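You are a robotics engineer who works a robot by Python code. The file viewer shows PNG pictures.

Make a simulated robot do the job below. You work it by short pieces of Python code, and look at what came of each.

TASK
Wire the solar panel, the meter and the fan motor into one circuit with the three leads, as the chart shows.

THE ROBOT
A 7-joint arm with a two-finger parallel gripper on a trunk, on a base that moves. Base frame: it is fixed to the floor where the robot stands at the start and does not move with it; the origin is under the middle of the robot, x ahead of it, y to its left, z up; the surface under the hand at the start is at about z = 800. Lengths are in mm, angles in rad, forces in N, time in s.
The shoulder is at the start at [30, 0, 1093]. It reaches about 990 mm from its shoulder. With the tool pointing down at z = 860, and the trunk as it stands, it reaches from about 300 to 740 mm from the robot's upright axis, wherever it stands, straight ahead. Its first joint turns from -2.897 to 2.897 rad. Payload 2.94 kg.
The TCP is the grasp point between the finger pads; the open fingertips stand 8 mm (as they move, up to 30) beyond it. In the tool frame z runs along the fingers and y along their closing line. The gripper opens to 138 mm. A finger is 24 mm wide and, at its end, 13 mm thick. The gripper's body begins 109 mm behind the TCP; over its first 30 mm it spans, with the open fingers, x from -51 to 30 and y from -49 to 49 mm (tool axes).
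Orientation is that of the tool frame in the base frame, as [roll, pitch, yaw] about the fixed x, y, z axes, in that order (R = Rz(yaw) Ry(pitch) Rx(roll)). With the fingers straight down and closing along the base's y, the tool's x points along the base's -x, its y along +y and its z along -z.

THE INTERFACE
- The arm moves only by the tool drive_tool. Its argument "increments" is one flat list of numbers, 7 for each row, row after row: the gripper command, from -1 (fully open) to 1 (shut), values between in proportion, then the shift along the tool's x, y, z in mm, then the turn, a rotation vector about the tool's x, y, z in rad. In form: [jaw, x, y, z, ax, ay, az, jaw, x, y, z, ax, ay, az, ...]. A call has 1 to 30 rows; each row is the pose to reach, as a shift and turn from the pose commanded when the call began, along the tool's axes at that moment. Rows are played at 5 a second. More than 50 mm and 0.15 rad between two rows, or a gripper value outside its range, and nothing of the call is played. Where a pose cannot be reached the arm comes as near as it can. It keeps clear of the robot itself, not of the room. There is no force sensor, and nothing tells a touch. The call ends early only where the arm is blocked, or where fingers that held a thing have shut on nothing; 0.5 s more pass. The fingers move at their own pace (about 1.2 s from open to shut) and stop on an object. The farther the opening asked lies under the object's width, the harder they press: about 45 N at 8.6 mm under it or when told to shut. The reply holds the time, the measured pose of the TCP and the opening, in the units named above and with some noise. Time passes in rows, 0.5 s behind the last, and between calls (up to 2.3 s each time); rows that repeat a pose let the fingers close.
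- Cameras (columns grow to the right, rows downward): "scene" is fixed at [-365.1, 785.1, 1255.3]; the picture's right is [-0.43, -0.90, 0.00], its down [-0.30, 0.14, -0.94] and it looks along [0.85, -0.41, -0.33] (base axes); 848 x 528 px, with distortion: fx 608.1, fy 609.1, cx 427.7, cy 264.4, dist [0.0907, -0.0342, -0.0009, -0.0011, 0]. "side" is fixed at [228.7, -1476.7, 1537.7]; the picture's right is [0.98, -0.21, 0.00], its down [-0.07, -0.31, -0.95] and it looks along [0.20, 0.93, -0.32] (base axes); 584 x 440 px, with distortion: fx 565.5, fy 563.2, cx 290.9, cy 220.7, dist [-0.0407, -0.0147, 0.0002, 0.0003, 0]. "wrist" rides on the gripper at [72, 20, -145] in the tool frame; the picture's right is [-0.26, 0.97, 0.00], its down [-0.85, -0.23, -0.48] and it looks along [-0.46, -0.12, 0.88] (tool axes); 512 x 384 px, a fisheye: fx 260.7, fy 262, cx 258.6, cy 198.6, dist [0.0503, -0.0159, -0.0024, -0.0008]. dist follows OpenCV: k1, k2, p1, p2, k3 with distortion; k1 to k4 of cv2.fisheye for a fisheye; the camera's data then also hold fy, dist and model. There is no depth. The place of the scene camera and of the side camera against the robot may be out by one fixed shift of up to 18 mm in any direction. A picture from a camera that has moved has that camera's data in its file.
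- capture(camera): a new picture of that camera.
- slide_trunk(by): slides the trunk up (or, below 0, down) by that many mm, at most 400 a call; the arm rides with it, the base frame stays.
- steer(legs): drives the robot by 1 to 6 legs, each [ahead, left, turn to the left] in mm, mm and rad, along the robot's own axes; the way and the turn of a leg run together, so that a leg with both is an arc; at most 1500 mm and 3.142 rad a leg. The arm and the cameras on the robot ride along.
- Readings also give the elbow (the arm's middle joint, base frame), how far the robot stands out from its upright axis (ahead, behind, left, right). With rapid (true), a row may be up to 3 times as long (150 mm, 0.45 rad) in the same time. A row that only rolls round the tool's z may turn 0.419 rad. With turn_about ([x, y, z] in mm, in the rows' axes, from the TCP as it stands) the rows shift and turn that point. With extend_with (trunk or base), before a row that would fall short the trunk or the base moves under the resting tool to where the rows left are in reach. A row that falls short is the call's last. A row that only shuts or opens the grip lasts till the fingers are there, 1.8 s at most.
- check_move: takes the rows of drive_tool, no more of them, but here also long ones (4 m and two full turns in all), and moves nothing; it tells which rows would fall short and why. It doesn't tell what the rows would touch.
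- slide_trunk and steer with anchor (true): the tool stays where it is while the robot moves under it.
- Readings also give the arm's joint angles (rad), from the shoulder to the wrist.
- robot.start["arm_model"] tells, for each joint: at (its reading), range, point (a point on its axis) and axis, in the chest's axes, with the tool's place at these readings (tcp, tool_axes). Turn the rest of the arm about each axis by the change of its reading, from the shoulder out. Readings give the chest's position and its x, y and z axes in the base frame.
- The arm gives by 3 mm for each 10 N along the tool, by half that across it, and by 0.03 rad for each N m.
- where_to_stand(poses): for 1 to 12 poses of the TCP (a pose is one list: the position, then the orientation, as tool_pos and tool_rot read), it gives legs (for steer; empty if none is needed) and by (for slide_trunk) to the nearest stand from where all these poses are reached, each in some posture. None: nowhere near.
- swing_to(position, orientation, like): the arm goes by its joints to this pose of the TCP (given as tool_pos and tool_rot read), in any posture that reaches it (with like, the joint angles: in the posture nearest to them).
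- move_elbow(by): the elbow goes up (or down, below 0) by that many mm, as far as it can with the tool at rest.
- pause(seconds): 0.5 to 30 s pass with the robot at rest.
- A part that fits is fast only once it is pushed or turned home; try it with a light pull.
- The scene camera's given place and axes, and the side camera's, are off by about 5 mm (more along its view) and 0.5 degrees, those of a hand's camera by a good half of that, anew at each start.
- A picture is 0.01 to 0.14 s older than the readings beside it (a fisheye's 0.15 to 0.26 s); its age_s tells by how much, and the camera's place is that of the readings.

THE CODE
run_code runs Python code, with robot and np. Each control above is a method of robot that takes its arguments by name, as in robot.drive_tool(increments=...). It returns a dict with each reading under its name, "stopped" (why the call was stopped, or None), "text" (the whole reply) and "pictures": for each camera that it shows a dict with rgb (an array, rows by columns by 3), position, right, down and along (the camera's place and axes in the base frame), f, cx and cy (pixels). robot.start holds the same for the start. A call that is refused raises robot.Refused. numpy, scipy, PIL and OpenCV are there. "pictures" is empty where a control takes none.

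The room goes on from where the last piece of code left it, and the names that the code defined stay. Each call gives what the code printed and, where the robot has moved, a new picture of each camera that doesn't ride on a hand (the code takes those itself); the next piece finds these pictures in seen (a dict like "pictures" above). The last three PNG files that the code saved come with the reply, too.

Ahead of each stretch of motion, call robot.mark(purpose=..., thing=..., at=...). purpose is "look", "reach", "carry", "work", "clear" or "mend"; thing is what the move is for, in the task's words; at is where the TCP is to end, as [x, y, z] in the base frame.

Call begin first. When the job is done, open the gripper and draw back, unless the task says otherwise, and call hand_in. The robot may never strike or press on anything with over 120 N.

Request:
begin()

```text
The code runs in /workdir/runs/start0.
t: 0.0
tool_pos: [238.2, 336.8, 1132.2]
tool_rot: [-3.141, 0.0, 3.14]
opening: 137.9
joint angles: [-0.723, 0.037, 0.304, 1.772, -0.012, 1.335, 1.028]
elbow: [59.5, 39.7, 1450.3]
trunk travel left (down, up): [-313.0, 141.0]
robot x, y, heading: [-0.2, -0.0, -0.0]
stands out: [289.0, 283.0, 429.0, 283.0]
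chest position: [-0.1, 0.0, 1092.2]
chest axes: [[1.0, 0.0, 0.0], [0.0, 1.0, 0.0], [0.0, 0.0, 1.0]]
at 0 s; pictures: scene, side
```

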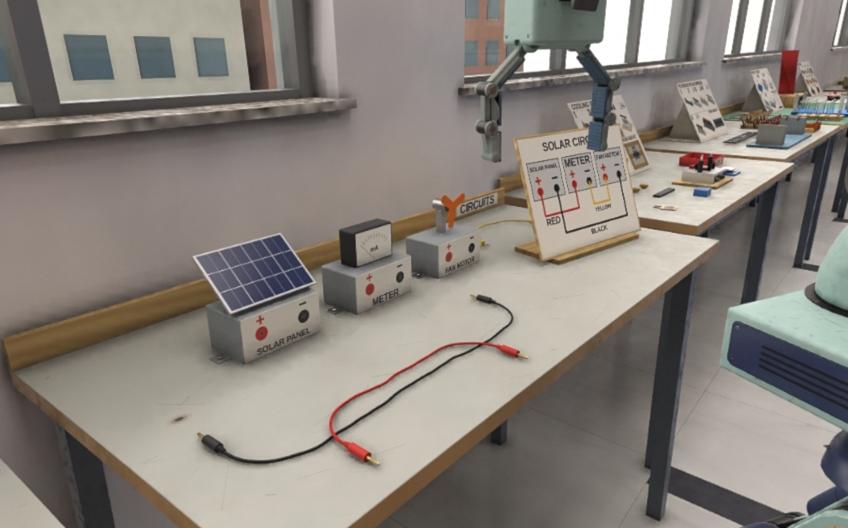

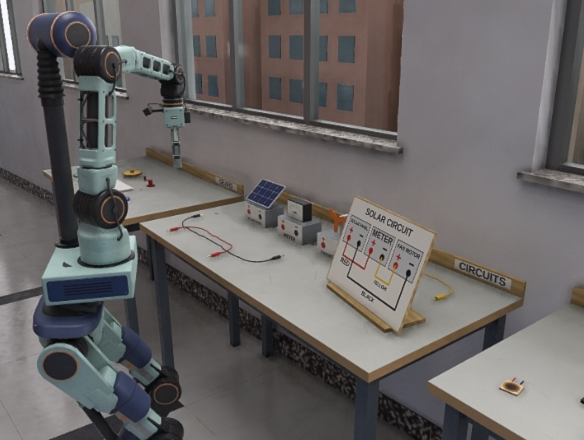

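```python
import cv2, json
from PIL import Image
print(robot.start.keys())
print(robot.start['text'])
print(robot.start['arm_model'])
for k,v in robot.start['pictures'].items():
    print(k,{a:b for a,b in v.items() if a!='rgb'})
r=robot.capture(camera='wrist')
print(r['text'])
w0=r['pictures']['wrist']
print({a:b for a,b in w0.items() if a!='rgb'})
def save(img,name,s=1,box=None):
    if box is not None:
        x0,y0,x1,y1=box
        img=img[y0:y1,x0:x1]
    img=cv2.resize(img,None,fx=s,fy=s,interpolation=cv2.INTER_CUBIC)
    Image.fromarray(img).save(name)
sc=robot.start['pictures']['scene']; sd=robot.start['pictures']['side']
save(w0['rgb'],'w.png',2)
save(sc['rgb'],'a.png',4,(420,100,680,290))
save(sd['rgb'],'b.png',4,(230,160,540,350))
```

```text
dict_keys(['stopped', 'text', 't', 'tool_pos', 'tool_rot', 'opening', 'joint angles', 'elbow', 'trunk travel left (down, up)', 'robot x, y, heading', 'stands out', 'chest position', 'chest axes', 'pictures', 'arm_model'])
t: 0.0
tool_pos: [238.2, 336.8, 1132.2]
tool_rot: [-3.141, 0.0, 3.14]
opening: 137.9
joint angles: [-0.723, 0.037, 0.304, 1.772, -0.012, 1.335, 1.028]
elbow: [59.5, 39.7, 1450.3]
trunk travel left (down, up): [-313.0, 141.0]
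robot x, y, heading: [-0.2, -0.0, -0.0]
stands out: [289.0, 283.0, 429.0, 283.0]
chest position: [-0.1, 0.0, 1092.2]
chest axes: [[1.0, 0.0, 0.0], [0.0, 1.0, 0.0], [0.0, 0.0, 1.0]]
{'at': [-0.72257, 0.03683, 0.30299, 1.77099, -0.01152, 1.33535, 1.02782], 'range': [[-2.86234, 2.86234], [-1.46608, 2.05949], [-2.56563, 2.56563], [0.03491, 2.56563], [-2.86234, 2.86234], [-2.00713, 2.00713], [-3.00197, 3.00197]], 'point': [[30.0, 0.0, -140.0], [30.0, 0.0, 0.0], [33.0, 2.6, 107.9], [57.6, 38.0, 358.6], [118.4, 137.9, 365.7], [237.9, 336.1, 310.2], [237.9, 336.1, 240.2]], 'axis': [[0.0, 0.0, -1.0], [-0.6613, 0.7501, 0.0], [0.0276, 0.0243, 0.9993], [-0.8549, 0.5187, 0.011], [0.5023, 0.8327, -0.2331], [-0.8563, 0.5165, -0.0002], [0.0002, 0.0001, -1.0]], 'slides': [False, False, False, False, False, False, False], 'tcp': [238.0, 336.1, 38.2], 'tool_axes': [[-1.0, -0.0003, -0.0002], [-0.0003, 1.0, 0.0001], [0.0002, 0.0001, -1.0]]}
scene {'position': array([-365.1,  785.1, 1255.3]), 'right': array([-0.43  , -0.9028,  0.    ]), 'down': array([-0.2983,  0.142 , -0.9439]), 'along': array([ 0.8521, -0.4058, -0.3304]), 'f': 608.1, 'cx': 427.7, 'cy': 264.4, 'fy': 609.1, 'dist': array([ 0.0907, -0.0342, -0.0009, -0.0011,  0.    ]), 'model': 'radial', 'age_s': 0.04}
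wrist {'position': array([ 164.8,  356.9, 1276.6]), 'right': array([2.626e-01, 9.649e-01, 9.000e-04]), 'down': array([ 0.8483, -0.2314,  0.4763]), 'along': array([ 0.4597, -0.1243, -0.8793]), 'f': 260.7, 'cx': 258.6, 'cy': 198.6, 'fy': 262.0, 'dist': array([ 0.0503, -0.0159, -0.0024, -0.0008]), 'model': 'fisheye', 'age_s': 0.206}
side {'position': array([  228.7, -1476.7,  1537.7]), 'right': array([ 0.9776, -0.2105,  0.    ]), 'down': array([-0.0676, -0.3138, -0.9471]), 'along': array([ 0.1993,  0.9259, -0.321 ]), 'f': 565.5, 'cx': 290.9, 'cy': 220.7, 'fy': 563.2, 'dist': array([-0.0407, -0.0147,  0.0002,  0.0003,  0.    ]), 'model': 'radial', 'age_s': 0.045}
taken
{'position': array([ 164.8,  356.9, 1276.6]), 'right': array([2.626e-01, 9.649e-01, 9.000e-04]), 'down': array([ 0.8483, -0.2314,  0.4763]), 'along': array([ 0.4597, -0.1243, -0.8793]), 'f': 260.7, 'cx': 258.6, 'cy': 198.6, 'fy': 262.0, 'dist': array([ 0.0503, -0.0159, -0.0024, -0.0008]), 'model': 'fisheye', 'age_s': 0.206}
at 0 s; pictures: w.png, a.png, b.png
```

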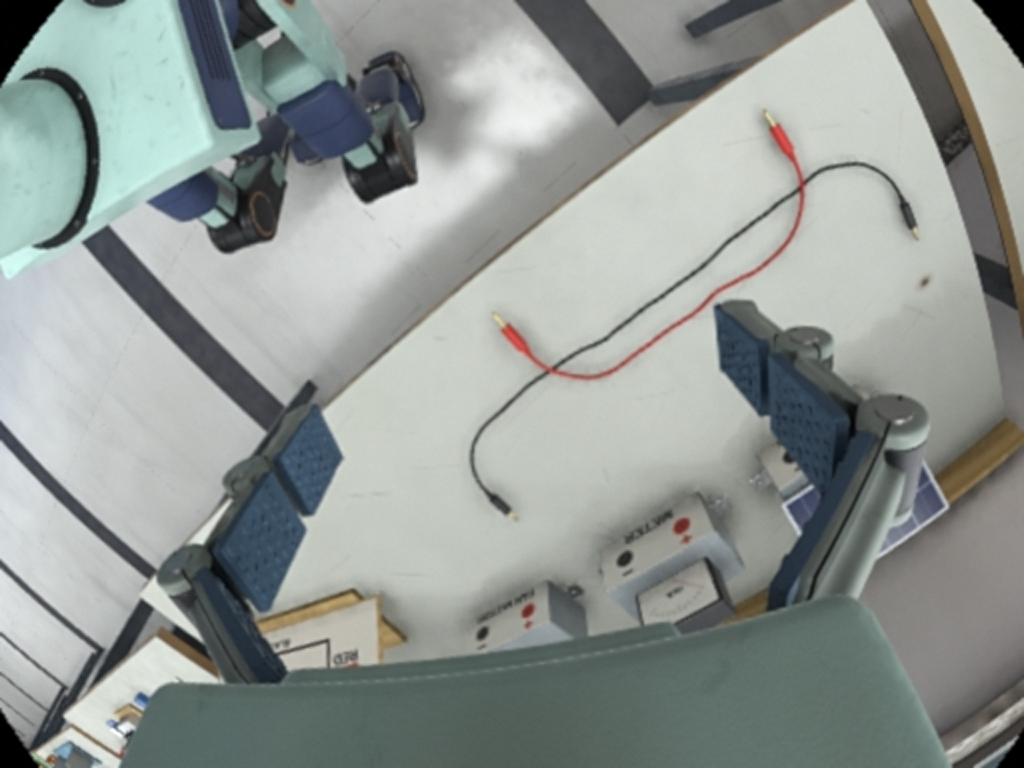

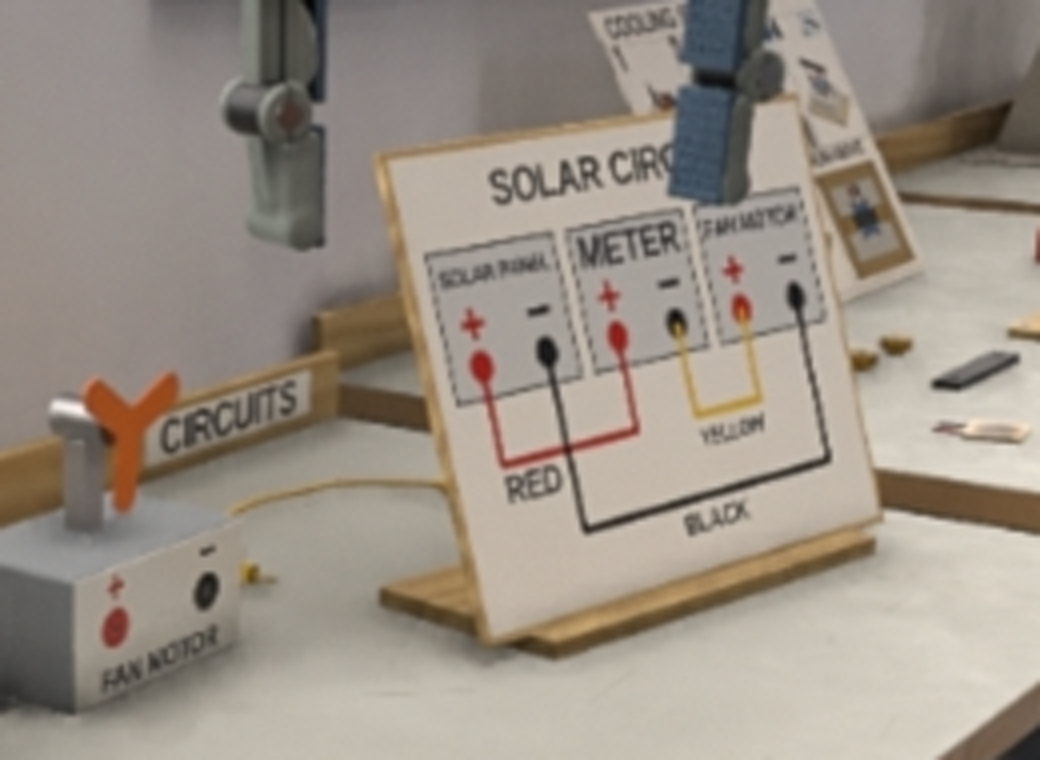

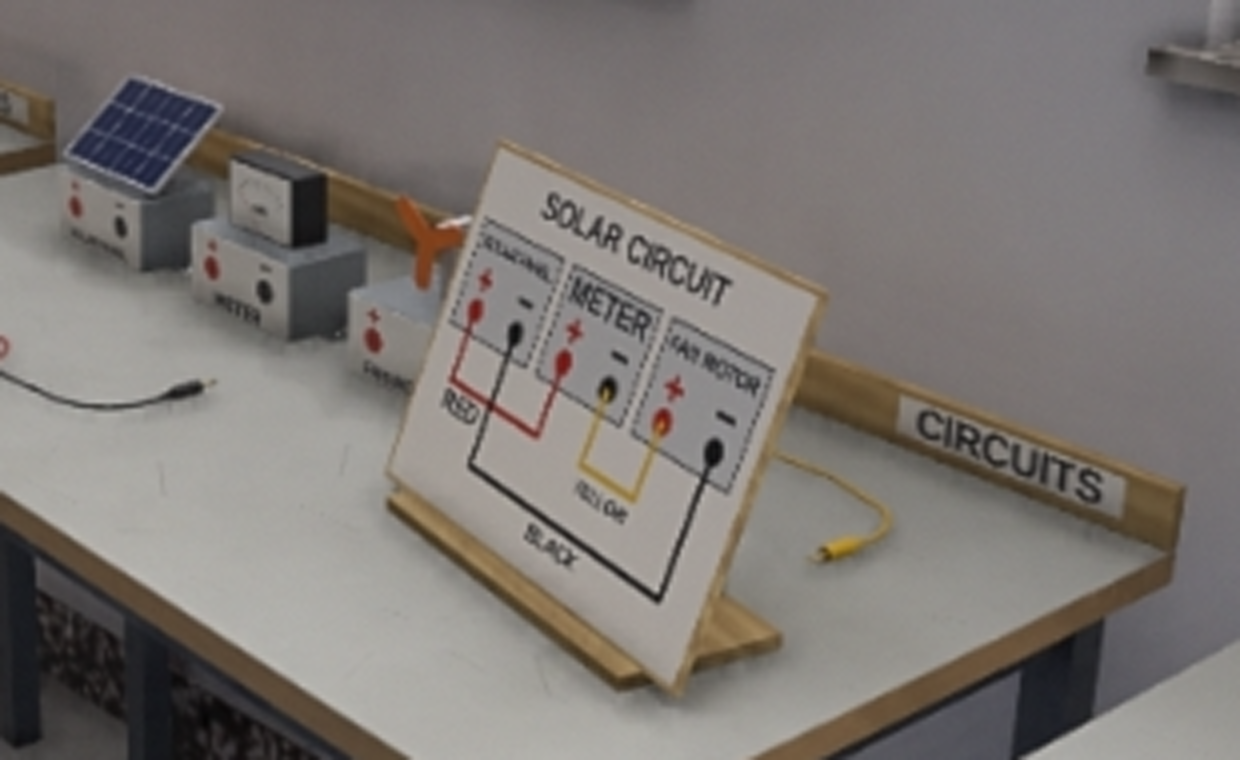

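```python
from scipy.spatial.transform import Rotation as Rot
from scipy.optimize import least_squares
np.set_printoptions(precision=2,suppress=True,linewidth=150)
def Kc(c): return np.array([[c['f'],0,c['cx']],[0,c['fy'],c['cy']],[0,0,1.]])
def Rc(c): return np.array([c['right'],c['down'],c['along']],float)
def ray(c,u,v):
    p=np.array([[[u,v]]],float)
    if c['model']=='fisheye': n=cv2.fisheye.undistortPoints(p,Kc(c),np.array(c['dist'],float))[0,0]
    else: n=cv2.undistortPoints(p,Kc(c),np.array(c['dist'],float))[0,0]
    d=Rc(c).T@np.array([n[0],n[1],1]); return np.array(c['position'],float),d/np.linalg.norm(d)
def proj(c,P):
    P=np.atleast_2d(np.array(P,float)); q=(P-c['position'])@Rc(c).T
    if c['model']=='fisheye':
        r=np.hypot(q[:,0],q[:,1]); th=np.arctan2(r,q[:,2]); k=c['dist']
        td=th*(1+k[0]*th**2+k[1]*th**4+k[2]*th**6+k[3]*th**8)
        uv=np.c_[c['f']*td*q[:,0]/r+c['cx'],c['fy']*td*q[:,1]/r+c['cy']]
    else: uv=cv2.projectPoints(q,np.zeros(3),np.zeros(3),Kc(c),np.array(c['dist'],float))[0][:,0]
    return uv if len(uv)>1 else uv[0]
def onz(c,u,v,z):
    o,d=ray(c,u,v); return o+d*(z-o[2])/d[2]
def tri(obs):
    A=np.zeros((3,3));b=np.zeros(3);rs=[ray(*o) for o in obs]
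    for o,d in rs:
        M=np.eye(3)-np.outer(d,d);A+=M;b+=M@o
    P=np.linalg.solve(A,b)
    return P,np.array([np.linalg.norm(np.cross(P-o,d)) for o,d in rs])
def cap(cam,n=6):
    ps=[robot.capture(camera=cam)['pictures'][cam] for i in range(n)]
    c=dict(ps[-1]); c['rgb']=np.mean([p['rgb'].astype(float) for p in ps],0).round().astype(np.uint8)
    for k in ['position','right','down','along']: c[k]=np.mean([p[k] for p in ps],0)
    return c
def zoom(c,box,s,name=None,pts=None,step=None,gamma=1.0):
    x0,y0,x1,y1=[int(b) for b in box]
    img=c['rgb'] if isinstance(c,dict) else c
    x0=max(x0,0);y0=max(y0,0)
    im=cv2.resize(img[y0:y1,x0:x1],None,fx=s,fy=s,interpolation=cv2.INTER_CUBIC)
    if gamma!=1: im=(255*(im/255.)**gamma).astype(np.uint8)
    im=np.ascontiguousarray(im)
    step=step or (10 if s>=5 else 20 if s>=3 else 50)
    for x in range((x0//step+1)*step,x1,step):
        X=int((x-x0+.5)*s); cv2.line(im,(X,0),(X,8),(0,0,255),1); cv2.putText(im,str(x),(X-12,20),0,.38,(0,0,255),1)
    for y in range((y0//step+1)*step,y1,step):
        Y=int((y-y0+.5)*s); cv2.line(im,(0,Y),(8,Y),(0,0,255),1); cv2.putText(im,str(y),(10,Y+4),0,.38,(0,0,255),1)
    if pts is not None:
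        for p in np.atleast_2d(pts):
            cv2.drawMarker(im,(int((p[0]-x0+.5)*s),int((p[1]-y0+.5)*s)),(0,255,0),cv2.MARKER_CROSS,7,1)
    if name: Image.fromarray(im).save(name)
    return im
sc=cap('scene',8); sd=cap('side',8); w0=cap('wrist',8)
zoom(sc,(180,180,540,480),3.5,'a.png'); zoom(sd,(150,170,360,280),6,'b.png'); zoom(w0,(200,30,500,340),4,'w.png')
```

```text
at 0 s; pictures: a.png, b.png, w.png
```

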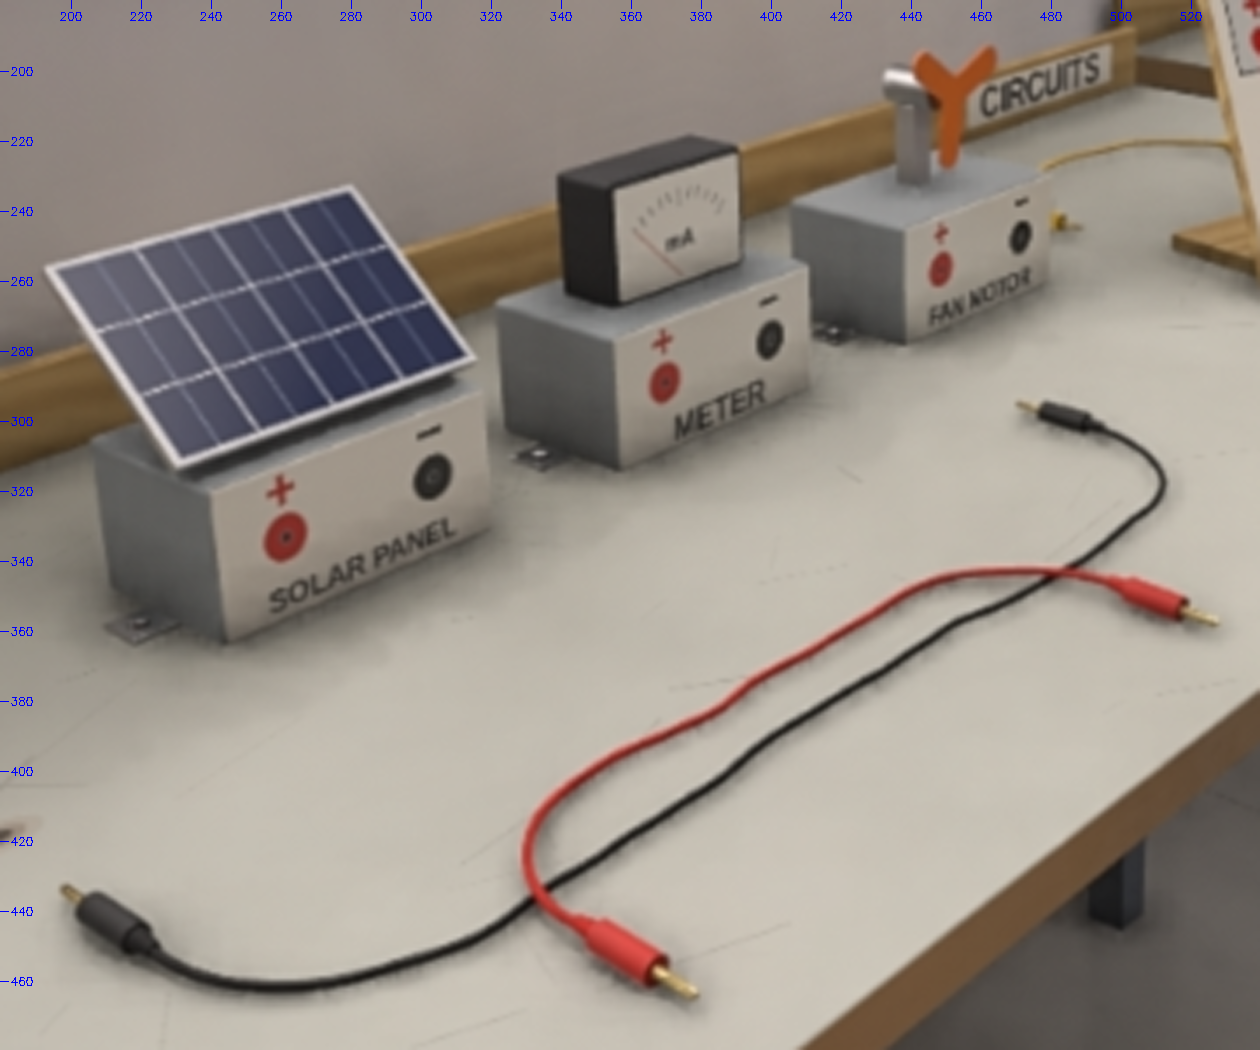

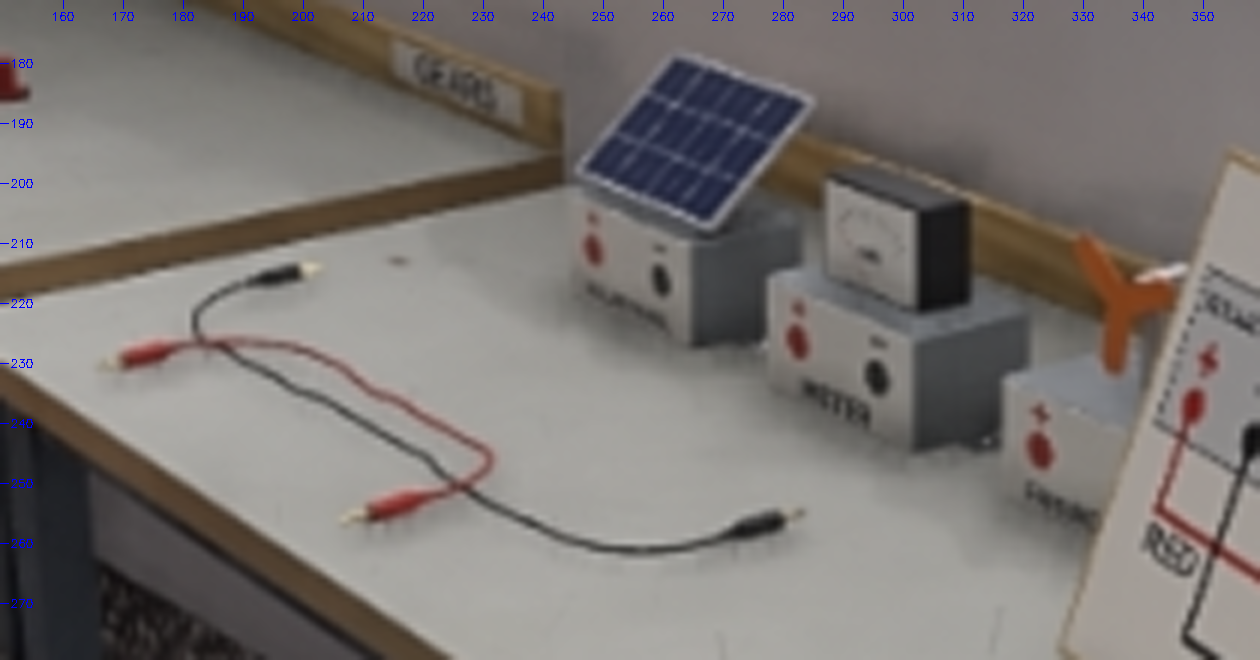

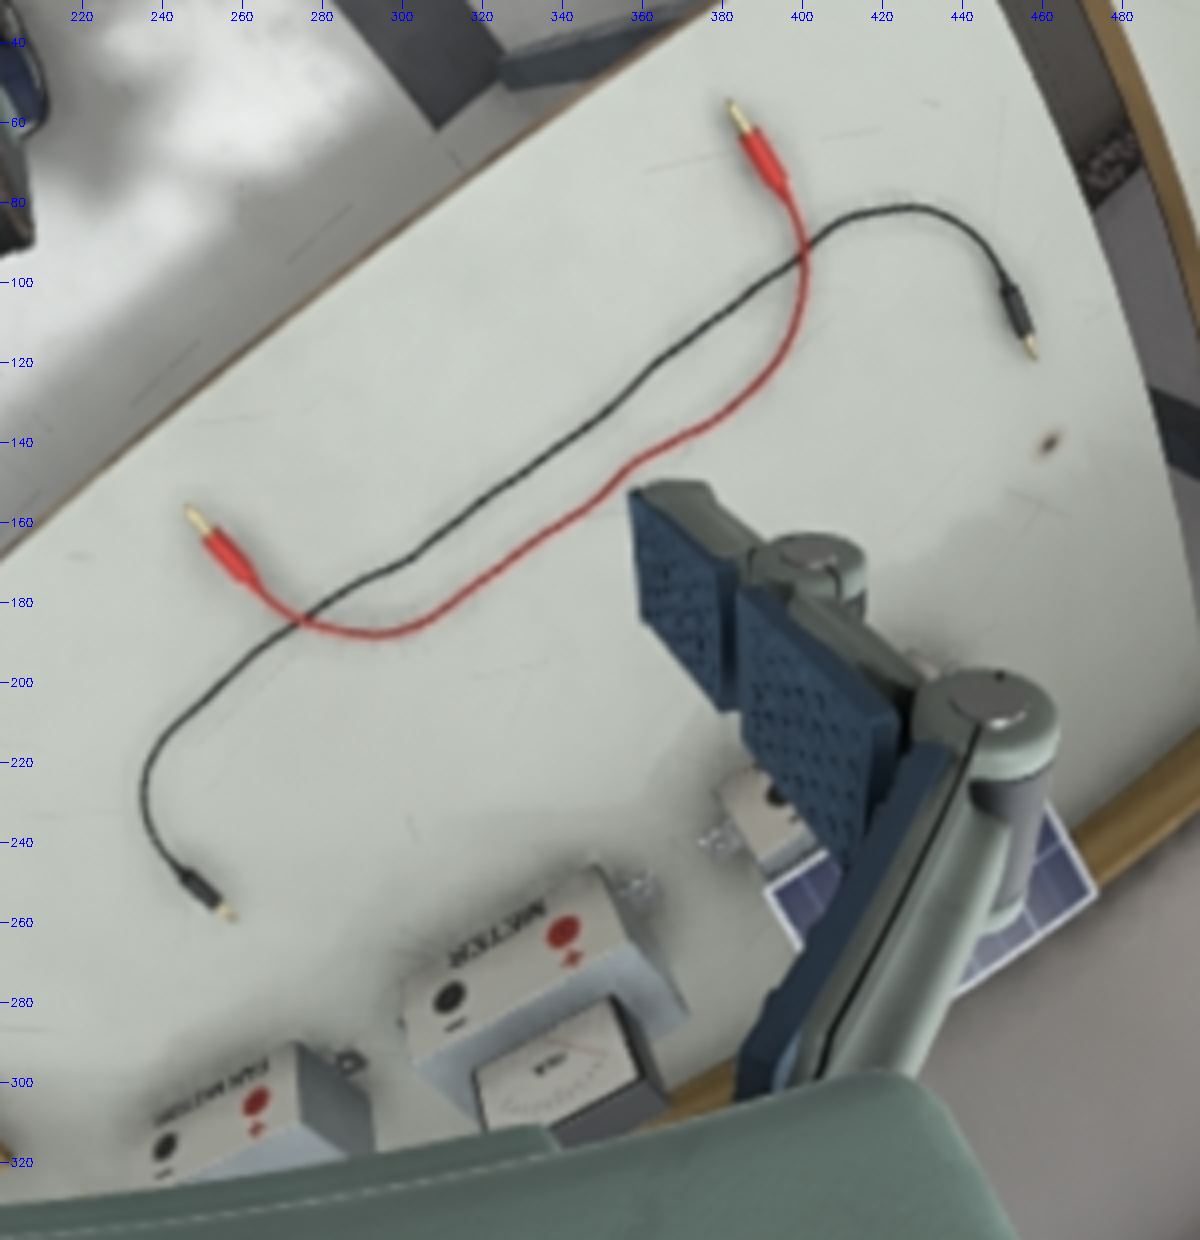

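```python
def Z(x0,y0,s): return lambda X,Y:(x0+X/s-.5,y0+Y/s-.5)
a=Z(180,180,3.5);b=Z(150,170,6);w=Z(200,30,4)
O={'P+':[(sc,*a(286,537)),(sd,*b(593,249))],
'P-':[(sc,*a(433,477)),(sd,*b(661,281))],
'M+':[(sc,*a(665,383)),(sd,*b(797,342)),(w0,*w(563,931))],
'M-':[(sc,*a(770,340)),(sd,*b(877,378)),(w0,*w(449,998))],
'F+':[(sc,*a(941,269)),(sd,*b(1040,451)),(w0,*w(256,1102))],
'F-':[(sc,*a(1021,237)),(w0,*w(165,1147))],
'BLt':[(sc,*a(63,887)),(sd,*b(320,267)),(w0,*w(1035,358))],
'BRt':[(sc,*a(1018,404)),(sd,*b(803,513)),(w0,*w(235,919))],
'RLt':[(sc,*a(697,995)),(sd,*b(99,366)),(w0,*w(730,101))],
'RRt':[(sc,*a(1218,622)),(sd,*b(341,520)),(w0,*w(187,507))],
'BLc':[(sc,*a(112,921)),(sd,*b(281,274)),(w0,*w(1016,312))],
'BRc':[(sc,*a(1063,416)),(sd,*b(759,523)),(w0,*w(200,889))],
'RLc':[(sc,*a(627,951)),(sd,*b(143,354)),(w0,*w(763,158))],
'RRc':[(sc,*a(1155,598)),(sd,*b(391,507)),(w0,*w(228,556))],
'stain':[(sc,179.5,418.5),(sd,*b(398,261)),(w0,*w(1049,443))],
}
for k,o in O.items(): print(k,*tri(o))
zoom(sc,(460,190,560,280),10,'a.png'); zoom(sd,(400,240,540,340),8,'b.png')
```

```text
P+ [512.18 650.3  850.28] [3.41 3.41]
P- [546.18 576.78 849.95] [2.67 2.67]
M+ [605.05 436.7  848.8 ] [2.81 6.29 8.1 ]
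M- [638.51 363.87 848.97] [2.75 6.13 8.24]
F+ [700.77 227.81 849.53] [3.13 6.01 8.99]
F- [713.21 163.56 857.7 ] [4.79 4.79]
BLt [337.87 757.64 812.64] [3.61 5.99 7.32]
BRt [569.65 248.8  816.  ] [1.78 5.57 7.23]
RLt [187.24 582.41 813.94] [3.72 5.43 4.18]
RRt [316.76 293.24 817.41] [0.67 4.13 3.55]
BLc [310.64 744.68 812.84] [4.04 6.72 7.78]
BRc [541.85 236.22 817.2 ] [2.09 6.   7.89]
RLc [215.33 595.19 815.41] [3.75 5.3  5.37]
RRc [345.79 305.71 817.75] [0.42 4.01 4.08]
stain [391.73 774.68 806.87] [3.48 7.11 7.5 ]
at 0 s; pictures: a.png, b.png
```

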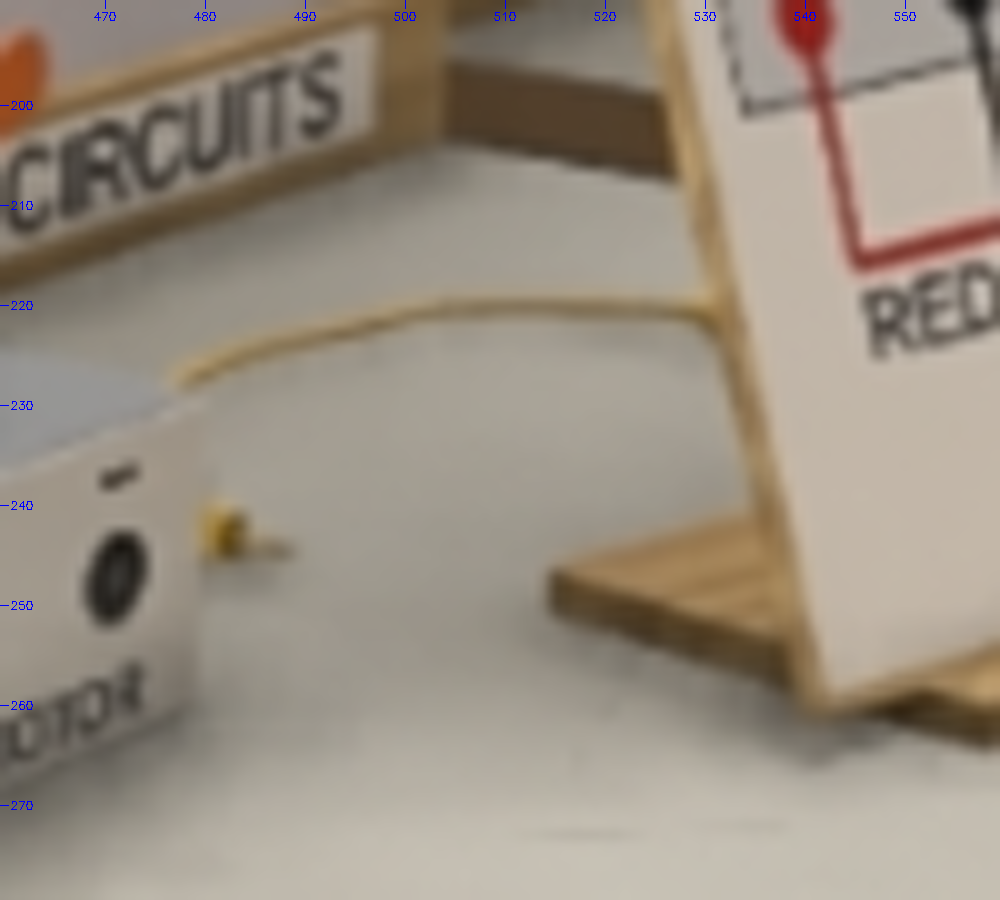

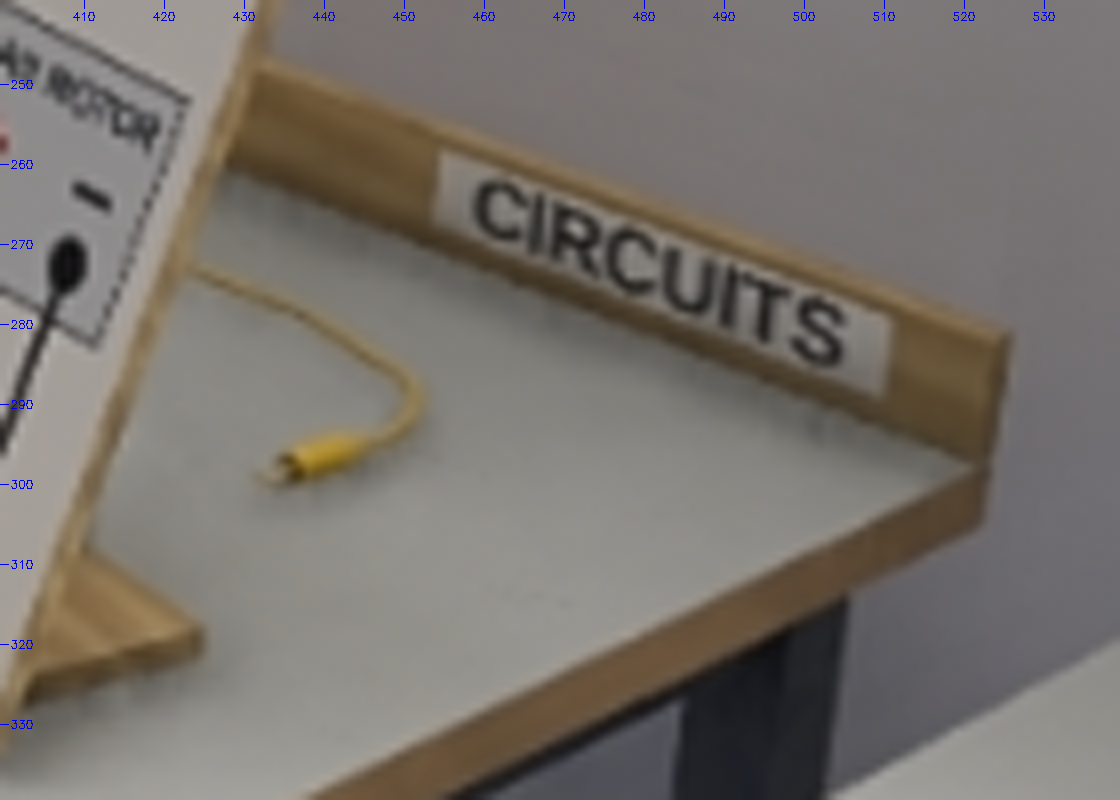

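```python
zoom(sc,(470,0,740,290),4,'a.png'); zoom(sd,(310,180,540,400),5,'b.png'); zoom(sd,(120,40,220,240),6,'w.png')
```

```text
at 0 s; pictures: a.png, b.png, w.png
```

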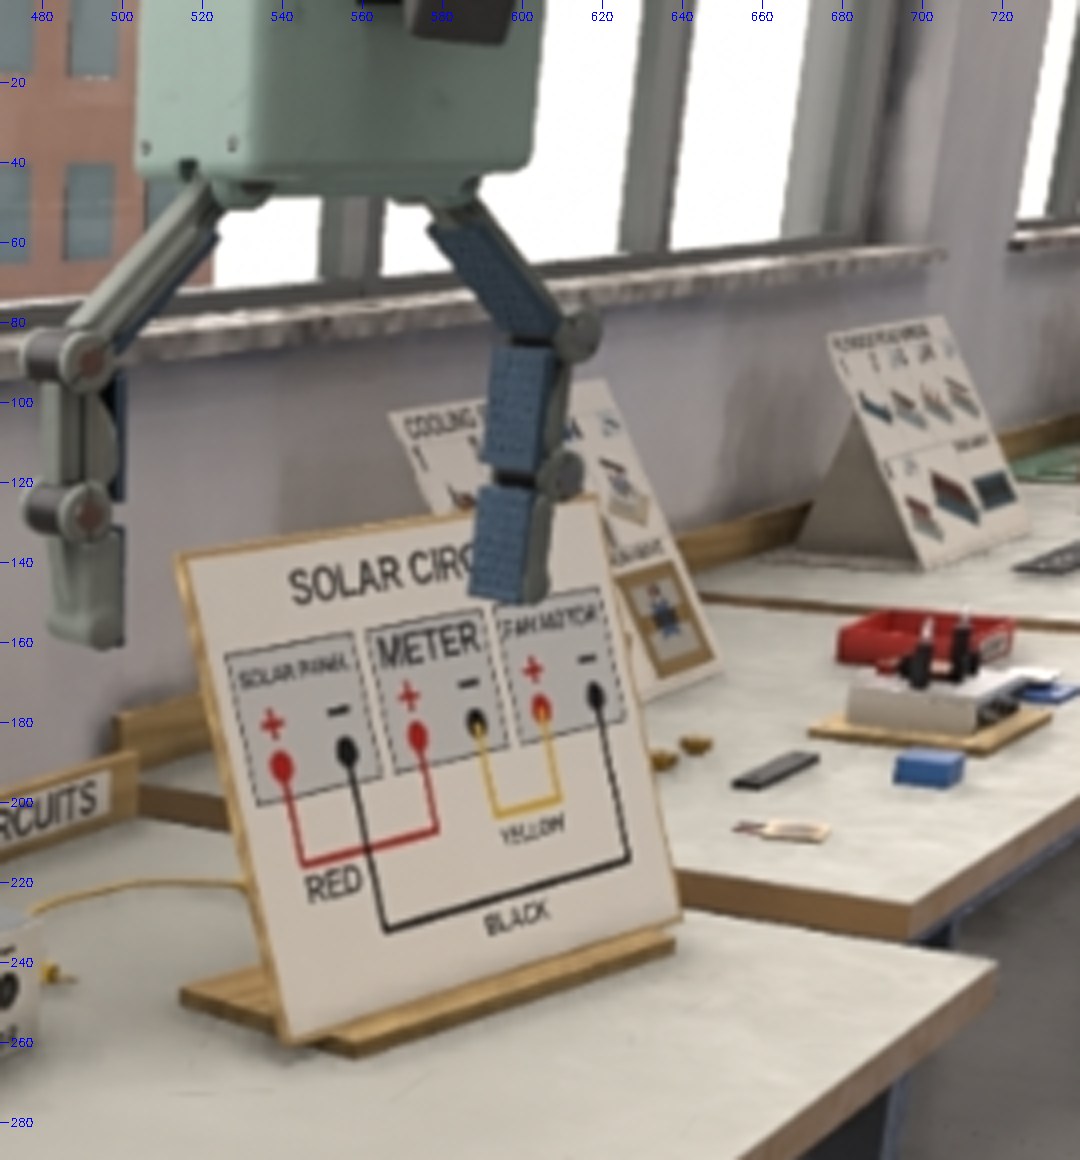

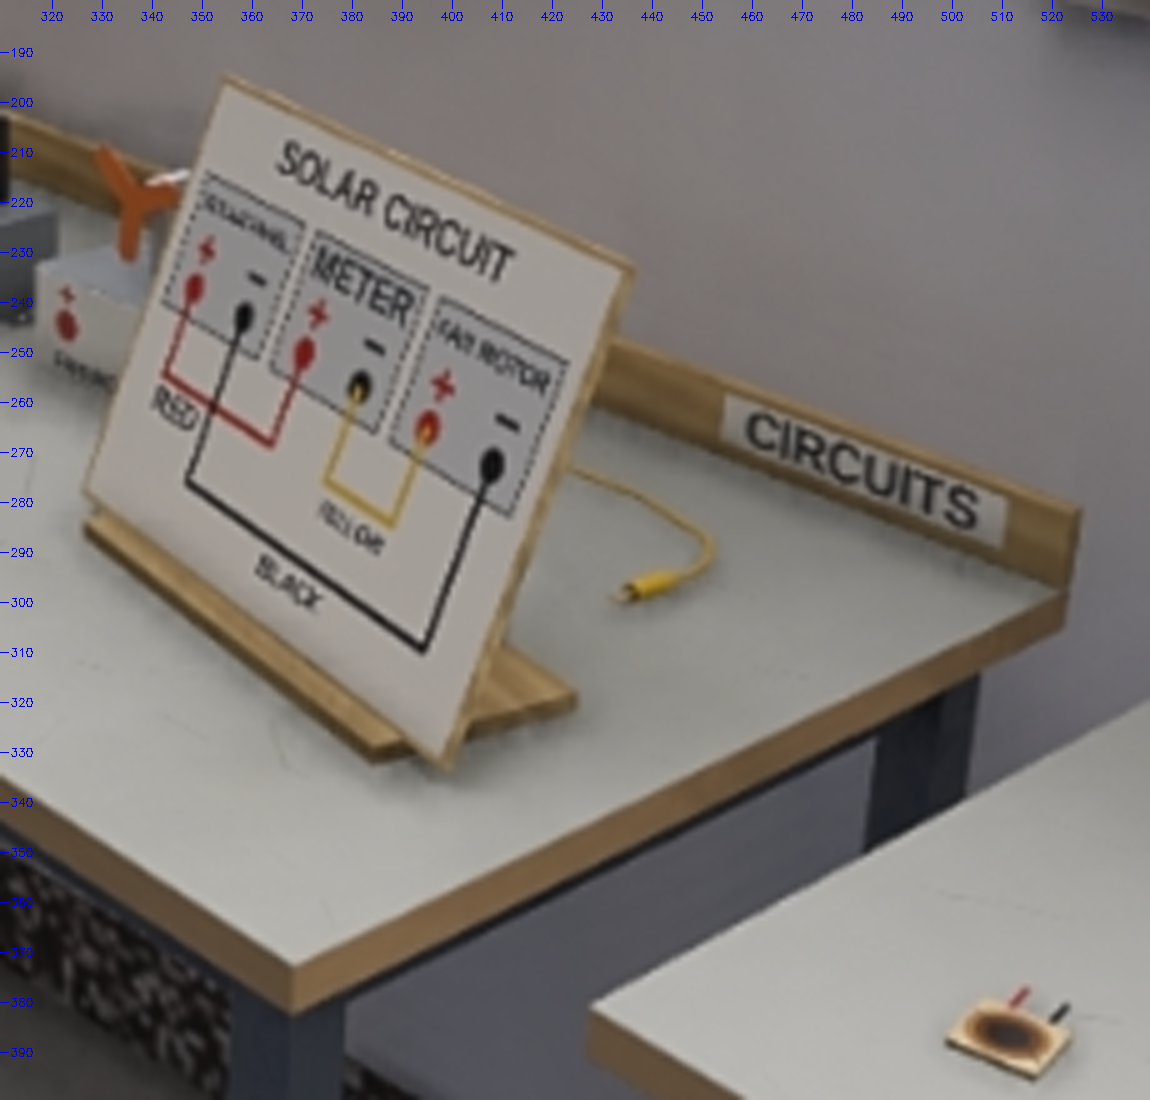

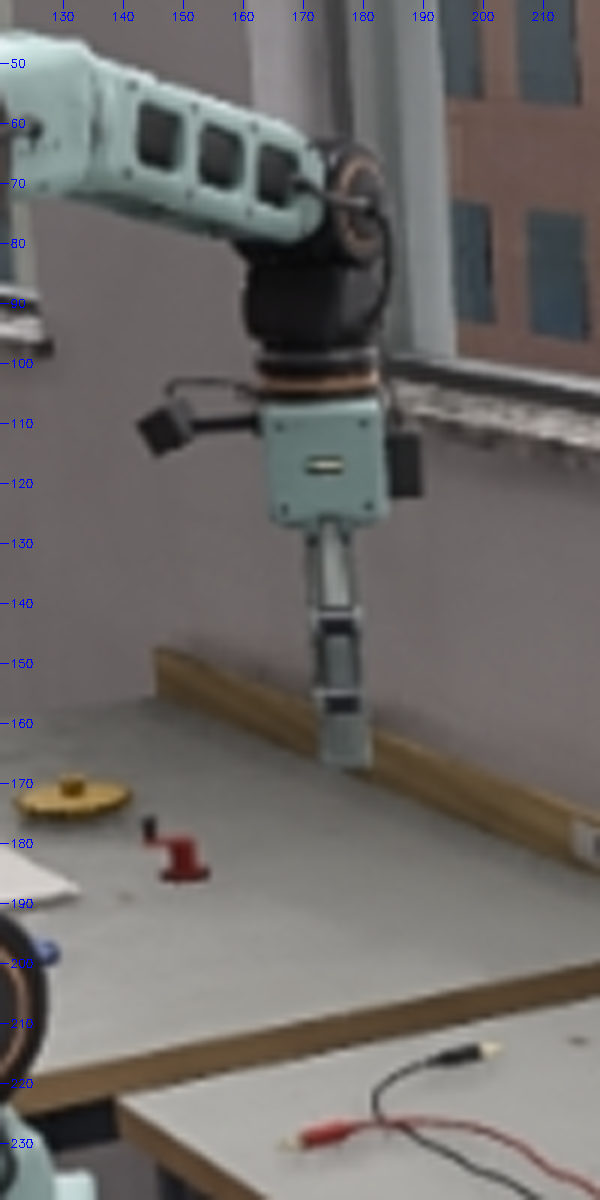

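```python
a2=Z(470,0,4); b2=Z(310,180,5); b3=Z(120,40,6)
O.update({
'c1':[(sc,*a2(282,767)),(sd,*b2(194,288))],
'c2':[(sc,*a2(347,751)),(sd,*b2(244,317))],
'c3':[(sc,*a2(417,735)),(sd,*b2(304,353))],
'c6':[(sc,*a2(596,695)),(sd,*b2(492,465))],
'cb1':[(sc,*a2(387,931)),(sd,*b2(188,483))],
'cb2':[(sc,*a2(628,859)),(sd,*b2(424,651))],
'cr1':[(sc,*a2(304,864)),(sd,*b2(165,375))],
'cTL':[(sc,*a2(183,556)),(sd,*b2(222,77))],
'cTR':[(sc,*a2(597,495)),(sd,*b2(628,271))],
'cBL':[(sc,*a2(289,1043)),(sd,*b2(82,491))],
'cBR':[(sc,*a2(683,918)),(sd,*b2(443,767))],
'tFR':[(sc,*a2(997,963)),(sd,*b2(293,966))],
'railR':[(sc,*a2(137,753)),(sd,*b2(1072,513))],
})
zoom(w0,(60,180,220,340),6,'a.png'); zoom(w0,(330,130,490,290),6,'b.png')
def pose_R(r): return Rot.from_euler('xyz',r['tool_rot']).as_matrix()
R0=pose_R(robot.start); p0=np.array(robot.start['tool_pos'])
tips=np.array([[12,69,8],[-12,69,8],[12,-69,8],[-12,-69,8]])@R0.T+p0
print(proj(w0,tips),proj(sc,tips),proj(sd,tips))
zoom(sc,(470,70,630,170),7,'w.png',pts=proj(sc,tips))
```

```text
[[358.49 148.18]
 [361.87 181.6 ]
 [157.77 198.66]
 [171.59 226.6 ]] [[504.35 171.55]
 [493.47 168.13]
 [600.11 161.96]
 [587.34 159.08]] [[171.01 161.12]
 [178.33 160.77]
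 [171.53 170.65]
 [179.38 170.26]]
at 0 s; pictures: a.png, b.png, w.png
```

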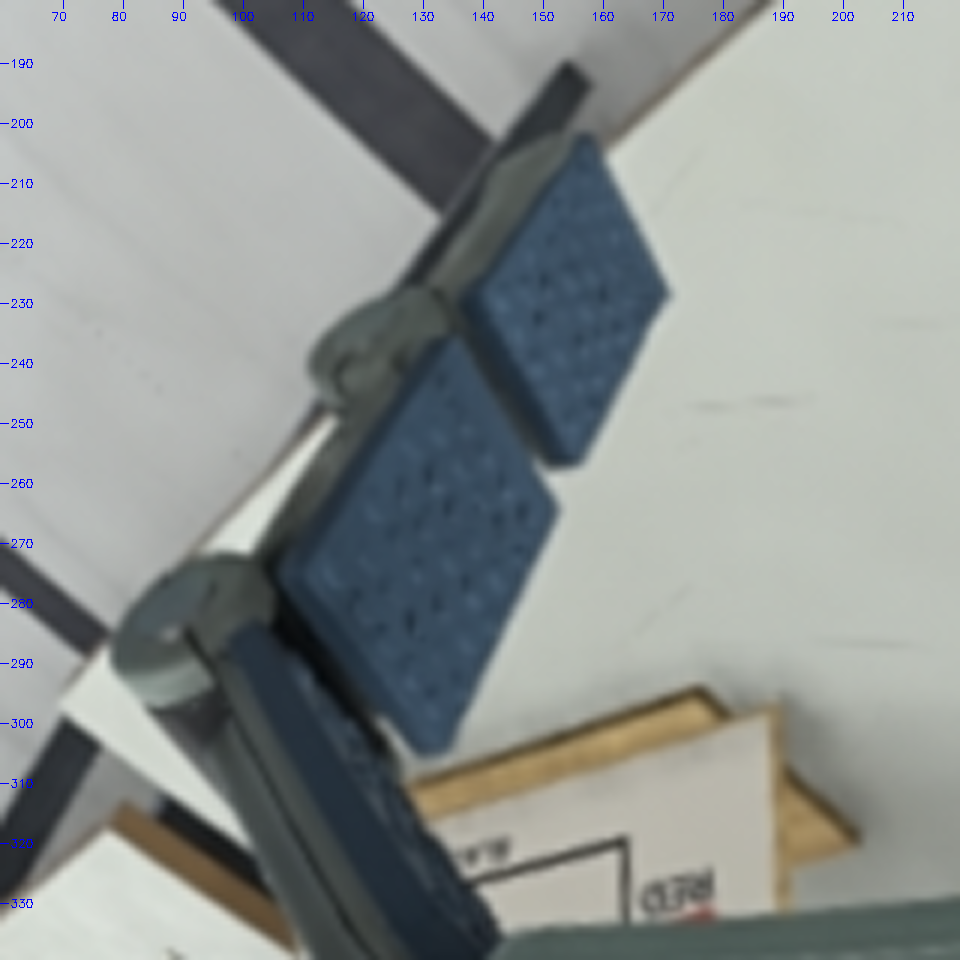

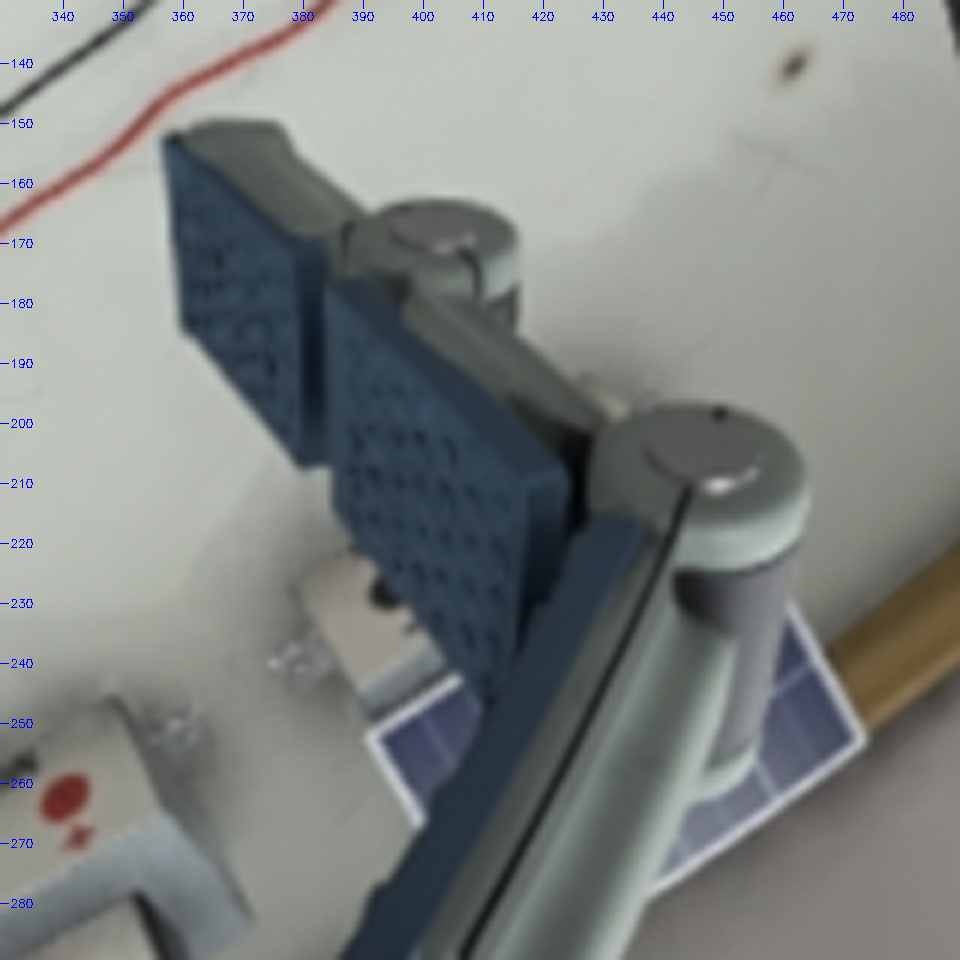

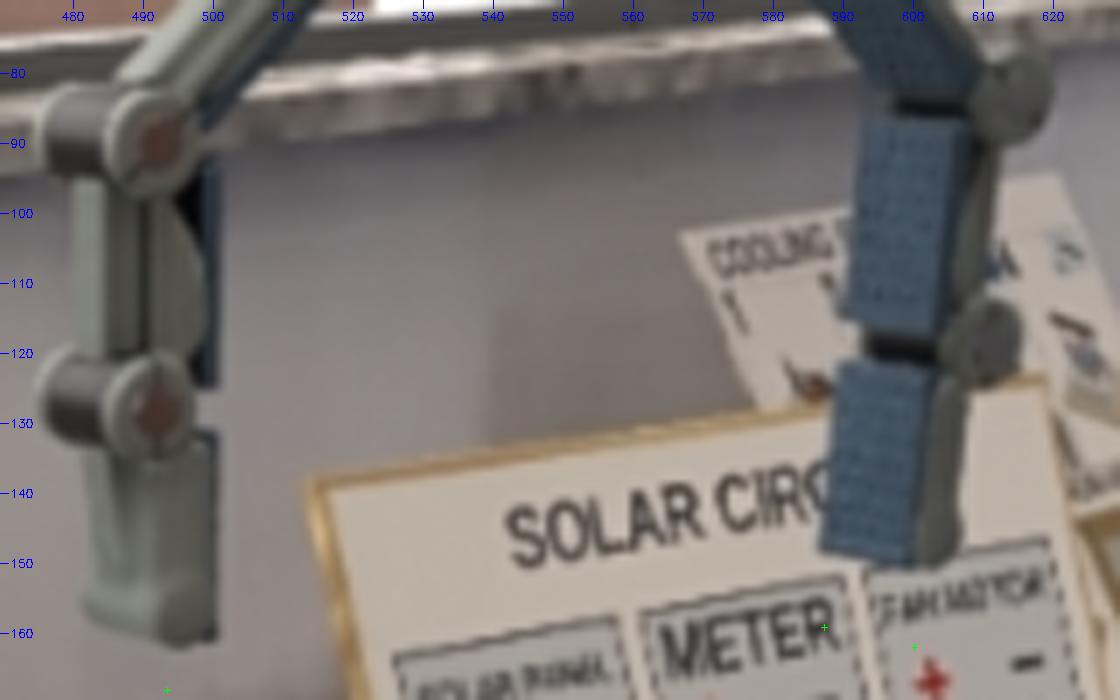

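```python
wa=Z(60,180,6); wb=Z(330,130,6); a3=Z(470,70,7)
O['cb1'].append((w0,*wa(625,840))); O['cBL'].append((w0,*wa(779,703))); O['tFR'].append((w0,*wa(59,709)))
O['panBR']=[(sc,*a(476,359)),(sd,*b(711,232)),(w0,*wb(366,735))]
O['panTL']=[(sc,*a(46,268)),(sd,*b(675,51)),(w0,*wb(868,741))]
O['panBL']=[(sc,*a(176,470)),(sd,*b(573,174))]
O['panTR']=[(sc,*a(352,185)),(sd,*b(816,100))]
sc['name']='scene'; sd['name']='side'; w0['name']='wrist'
KN=[(w0,*wb(162,133),tips[0]),(w0,*wb(181,331),tips[1]),(w0,*wa(592,130),tips[2]),(w0,*wa(673,295),tips[3]),
(sc,*a3(218,641),tips[0]),(sc,*a3(914,569),tips[2]),(sc,*a3(818,550),tips[3]),
(sd,*b3(322,769),tips[2]),(sd,*b3(372,767),tips[3])]
def corr(c,x):
    d=dict(c); R=Rc(c)
    if c['model']=='fisheye': d['position']=np.array(c['position'])+R.T@x[:3]
    else: d['position']=np.array(c['position'])+x[:3]
    U,_,Vt=np.linalg.svd(R); R=U@Vt
    R2=Rot.from_rotvec(x[3:6]).as_matrix()@R
    d['right'],d['down'],d['along']=R2; return d
CAL={'scene':np.zeros(6),'side':np.zeros(6),'wrist':np.zeros(6)}
def cname(c): return 'wrist' if c['model']=='fisheye' else ('scene' if c['f']>600 else 'side')
def C(c): return corr(c,CAL[cname(c)])
def BA(O,KN,extra=None,verbose=True):
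    keys=list(O); P0=np.array([tri([(C(o[0]),o[1],o[2]) for o in O[k]])[0] for k in keys])
    def unpack(x): return {'scene':x[:6],'side':x[6:12],'wrist':x[12:18]},x[18:21],dict(zip(keys,x[21:].reshape(-1,3)))
    def f(x):
        cal,sh,P=unpack(x); cache={}
        def cc(c):
            if id(c) not in cache: cache[id(c)]=corr(c,cal[cname(c)])
            return cache[id(c)]
        r=[]
        for k in keys:
            for o in O[k]: r+=list((proj(cc(o[0]),P[k])-o[1:3])/.4)
        for c,u,v,p in KN: r+=list((proj(cc(c),p)-(u,v))/.7)
        for n in ['scene','side']: r+=list((cal[n][:3]-sh)/5)+list(cal[n][3:]/.008)
        r+=list(sh/10)+list(cal['wrist'][:3]/2.5)+list(cal['wrist'][3:]/.005)
        if extra: r+=extra(P)
        return np.array(r)
    x0=np.r_[CAL['scene'],CAL['side'],CAL['wrist'],np.zeros(3),P0.ravel()]
    s=least_squares(f,x0,x_scale=np.r_[[1,1,1,.002,.002,.002]*3,np.ones(3+P0.size)],loss='soft_l1',f_scale=2)
    cal,sh,P=unpack(s.x)
    if verbose:
        print('cost',s.cost,len(s.fun)); 
        for n in cal: print(n,cal[n][:3],cal[n][3:]*1000)
        for k in keys: print(k,P[k],[round(float(np.linalg.norm(proj(corr(o[0],cal[cname(o[0])]),P[k])-o[1:3])),1) for o in O[k]])
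        print([ (proj(corr(c,cal[cname(c)]),p)-(u,v)).round(1) for c,u,v,p in KN])
    return cal,P
SK=['P+','P-','M+','M-','F+','F-']
def extra(P):
    z=np.array([P[k][2] for k in SK])
    return list((z-z.mean())/.3)+[(P['stain'][2]-P['tFR'][2])/1,(P['cTL'][2]-P['cTR'][2])/1,(P['c1'][2]-P['c6'][2])/.5]
cal,P=BA(O,KN,extra); CAL.update(cal)
```

```text
cost 21.094223014394032 210
scene [  5.49  -9.6  -10.06] [ 4.41  2.91 -6.41]
side [-1.93 -3.41 -3.67] [ 4.76  1.64 -5.2 ]
wrist [ 0.69 -2.06 -2.37] [ 1.41 -0.13  3.2 ]
P+ [507.83 645.09 839.04] [0.0, 0.3]
P- [541.47 572.48 838.99] [0.0, 0.0]
M+ [603.6  436.28 838.98] [0.1, 0.1, 0.1]
M- [637.48 363.37 838.95] [0.2, 0.1, 0.2]
F+ [700.43 226.94 839.  ] [0.1, 0.1, 0.2]
F- [733.67 154.04 838.97] [0.2, 0.2]
BLt [334.19 755.8  806.28] [0.2, 0.3, 0.2]
BRt [569.01 247.87 805.34] [0.1, 0.0, 0.1]
RLt [183.16 581.97 805.68] [0.4, 0.2, 0.6]
RRt [314.8  292.46 806.75] [0.1, 0.1, 0.1]
BLc [307.18 743.22 805.82] [0.2, 0.2, 0.4]
BRc [541.23 235.38 806.36] [0.4, 0.2, 0.6]
RLc [211.79 594.99 807.24] [0.1, 0.2, 0.2]
RRc [344.12 305.07 807.19] [0.1, 0.2, 0.1]
stain [387.86 772.54 799.79] [0.1, 0.1, 0.1]
c1 [713.24  -2.52 949.88] [0.3, 0.1]
c2 [726.42 -55.08 950.1 ] [0.0, 0.0]
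c3 [ 741.17 -114.45  950.17] [0.0, 0.0]
c6 [ 781.19 -279.14  950.1 ] [0.2, 0.2]
cb1 [692.48 -65.07 853.86] [0.1, 0.2, 0.2]
cb2 [ 747.63 -287.06  854.54] [0.1, 0.1]
cr1 [695.48  -7.98 898.54] [0.0, 0.1]
cTL [ 743.26   47.32 1061.79] [0.1, 0.2]
cTR [ 830.94 -309.38 1061.68] [0.2, 0.2]
cBL [654.78  25.58 812.51] [0.5, 0.2, 0.8]
cBR [ 742.24 -331.2   812.88] [0.0, 0.0]
tFR [ 620.02 -457.96  799.45] [0.2, 0.2, 0.5]
railR [1173.48 -203.61  847.23] [0.1, 0.1]
panBR [569.19 541.87 881.94] [0.2, 0.5, 0.3]
panTL [577.51 720.32 952.35] [0.3, 0.1, 0.5]
panBL [501.6  686.63 881.49] [0.1, 0.2]
panTR [645.12 576.39 952.  ] [0.1, 0.2]
[array([-0.1,  0.3]), array([0. , 0.2]), array([-0.1, -0.2]), array([ 0. , -0.3]), array([ 0.7, -0.2]), array([-1. ,  0.1]), array([-0.2,  0.2]), array([-0.4, -0.5]), array([-0.9, -0.6])]
at 0 s; pictures: none, as the robot has not moved
```

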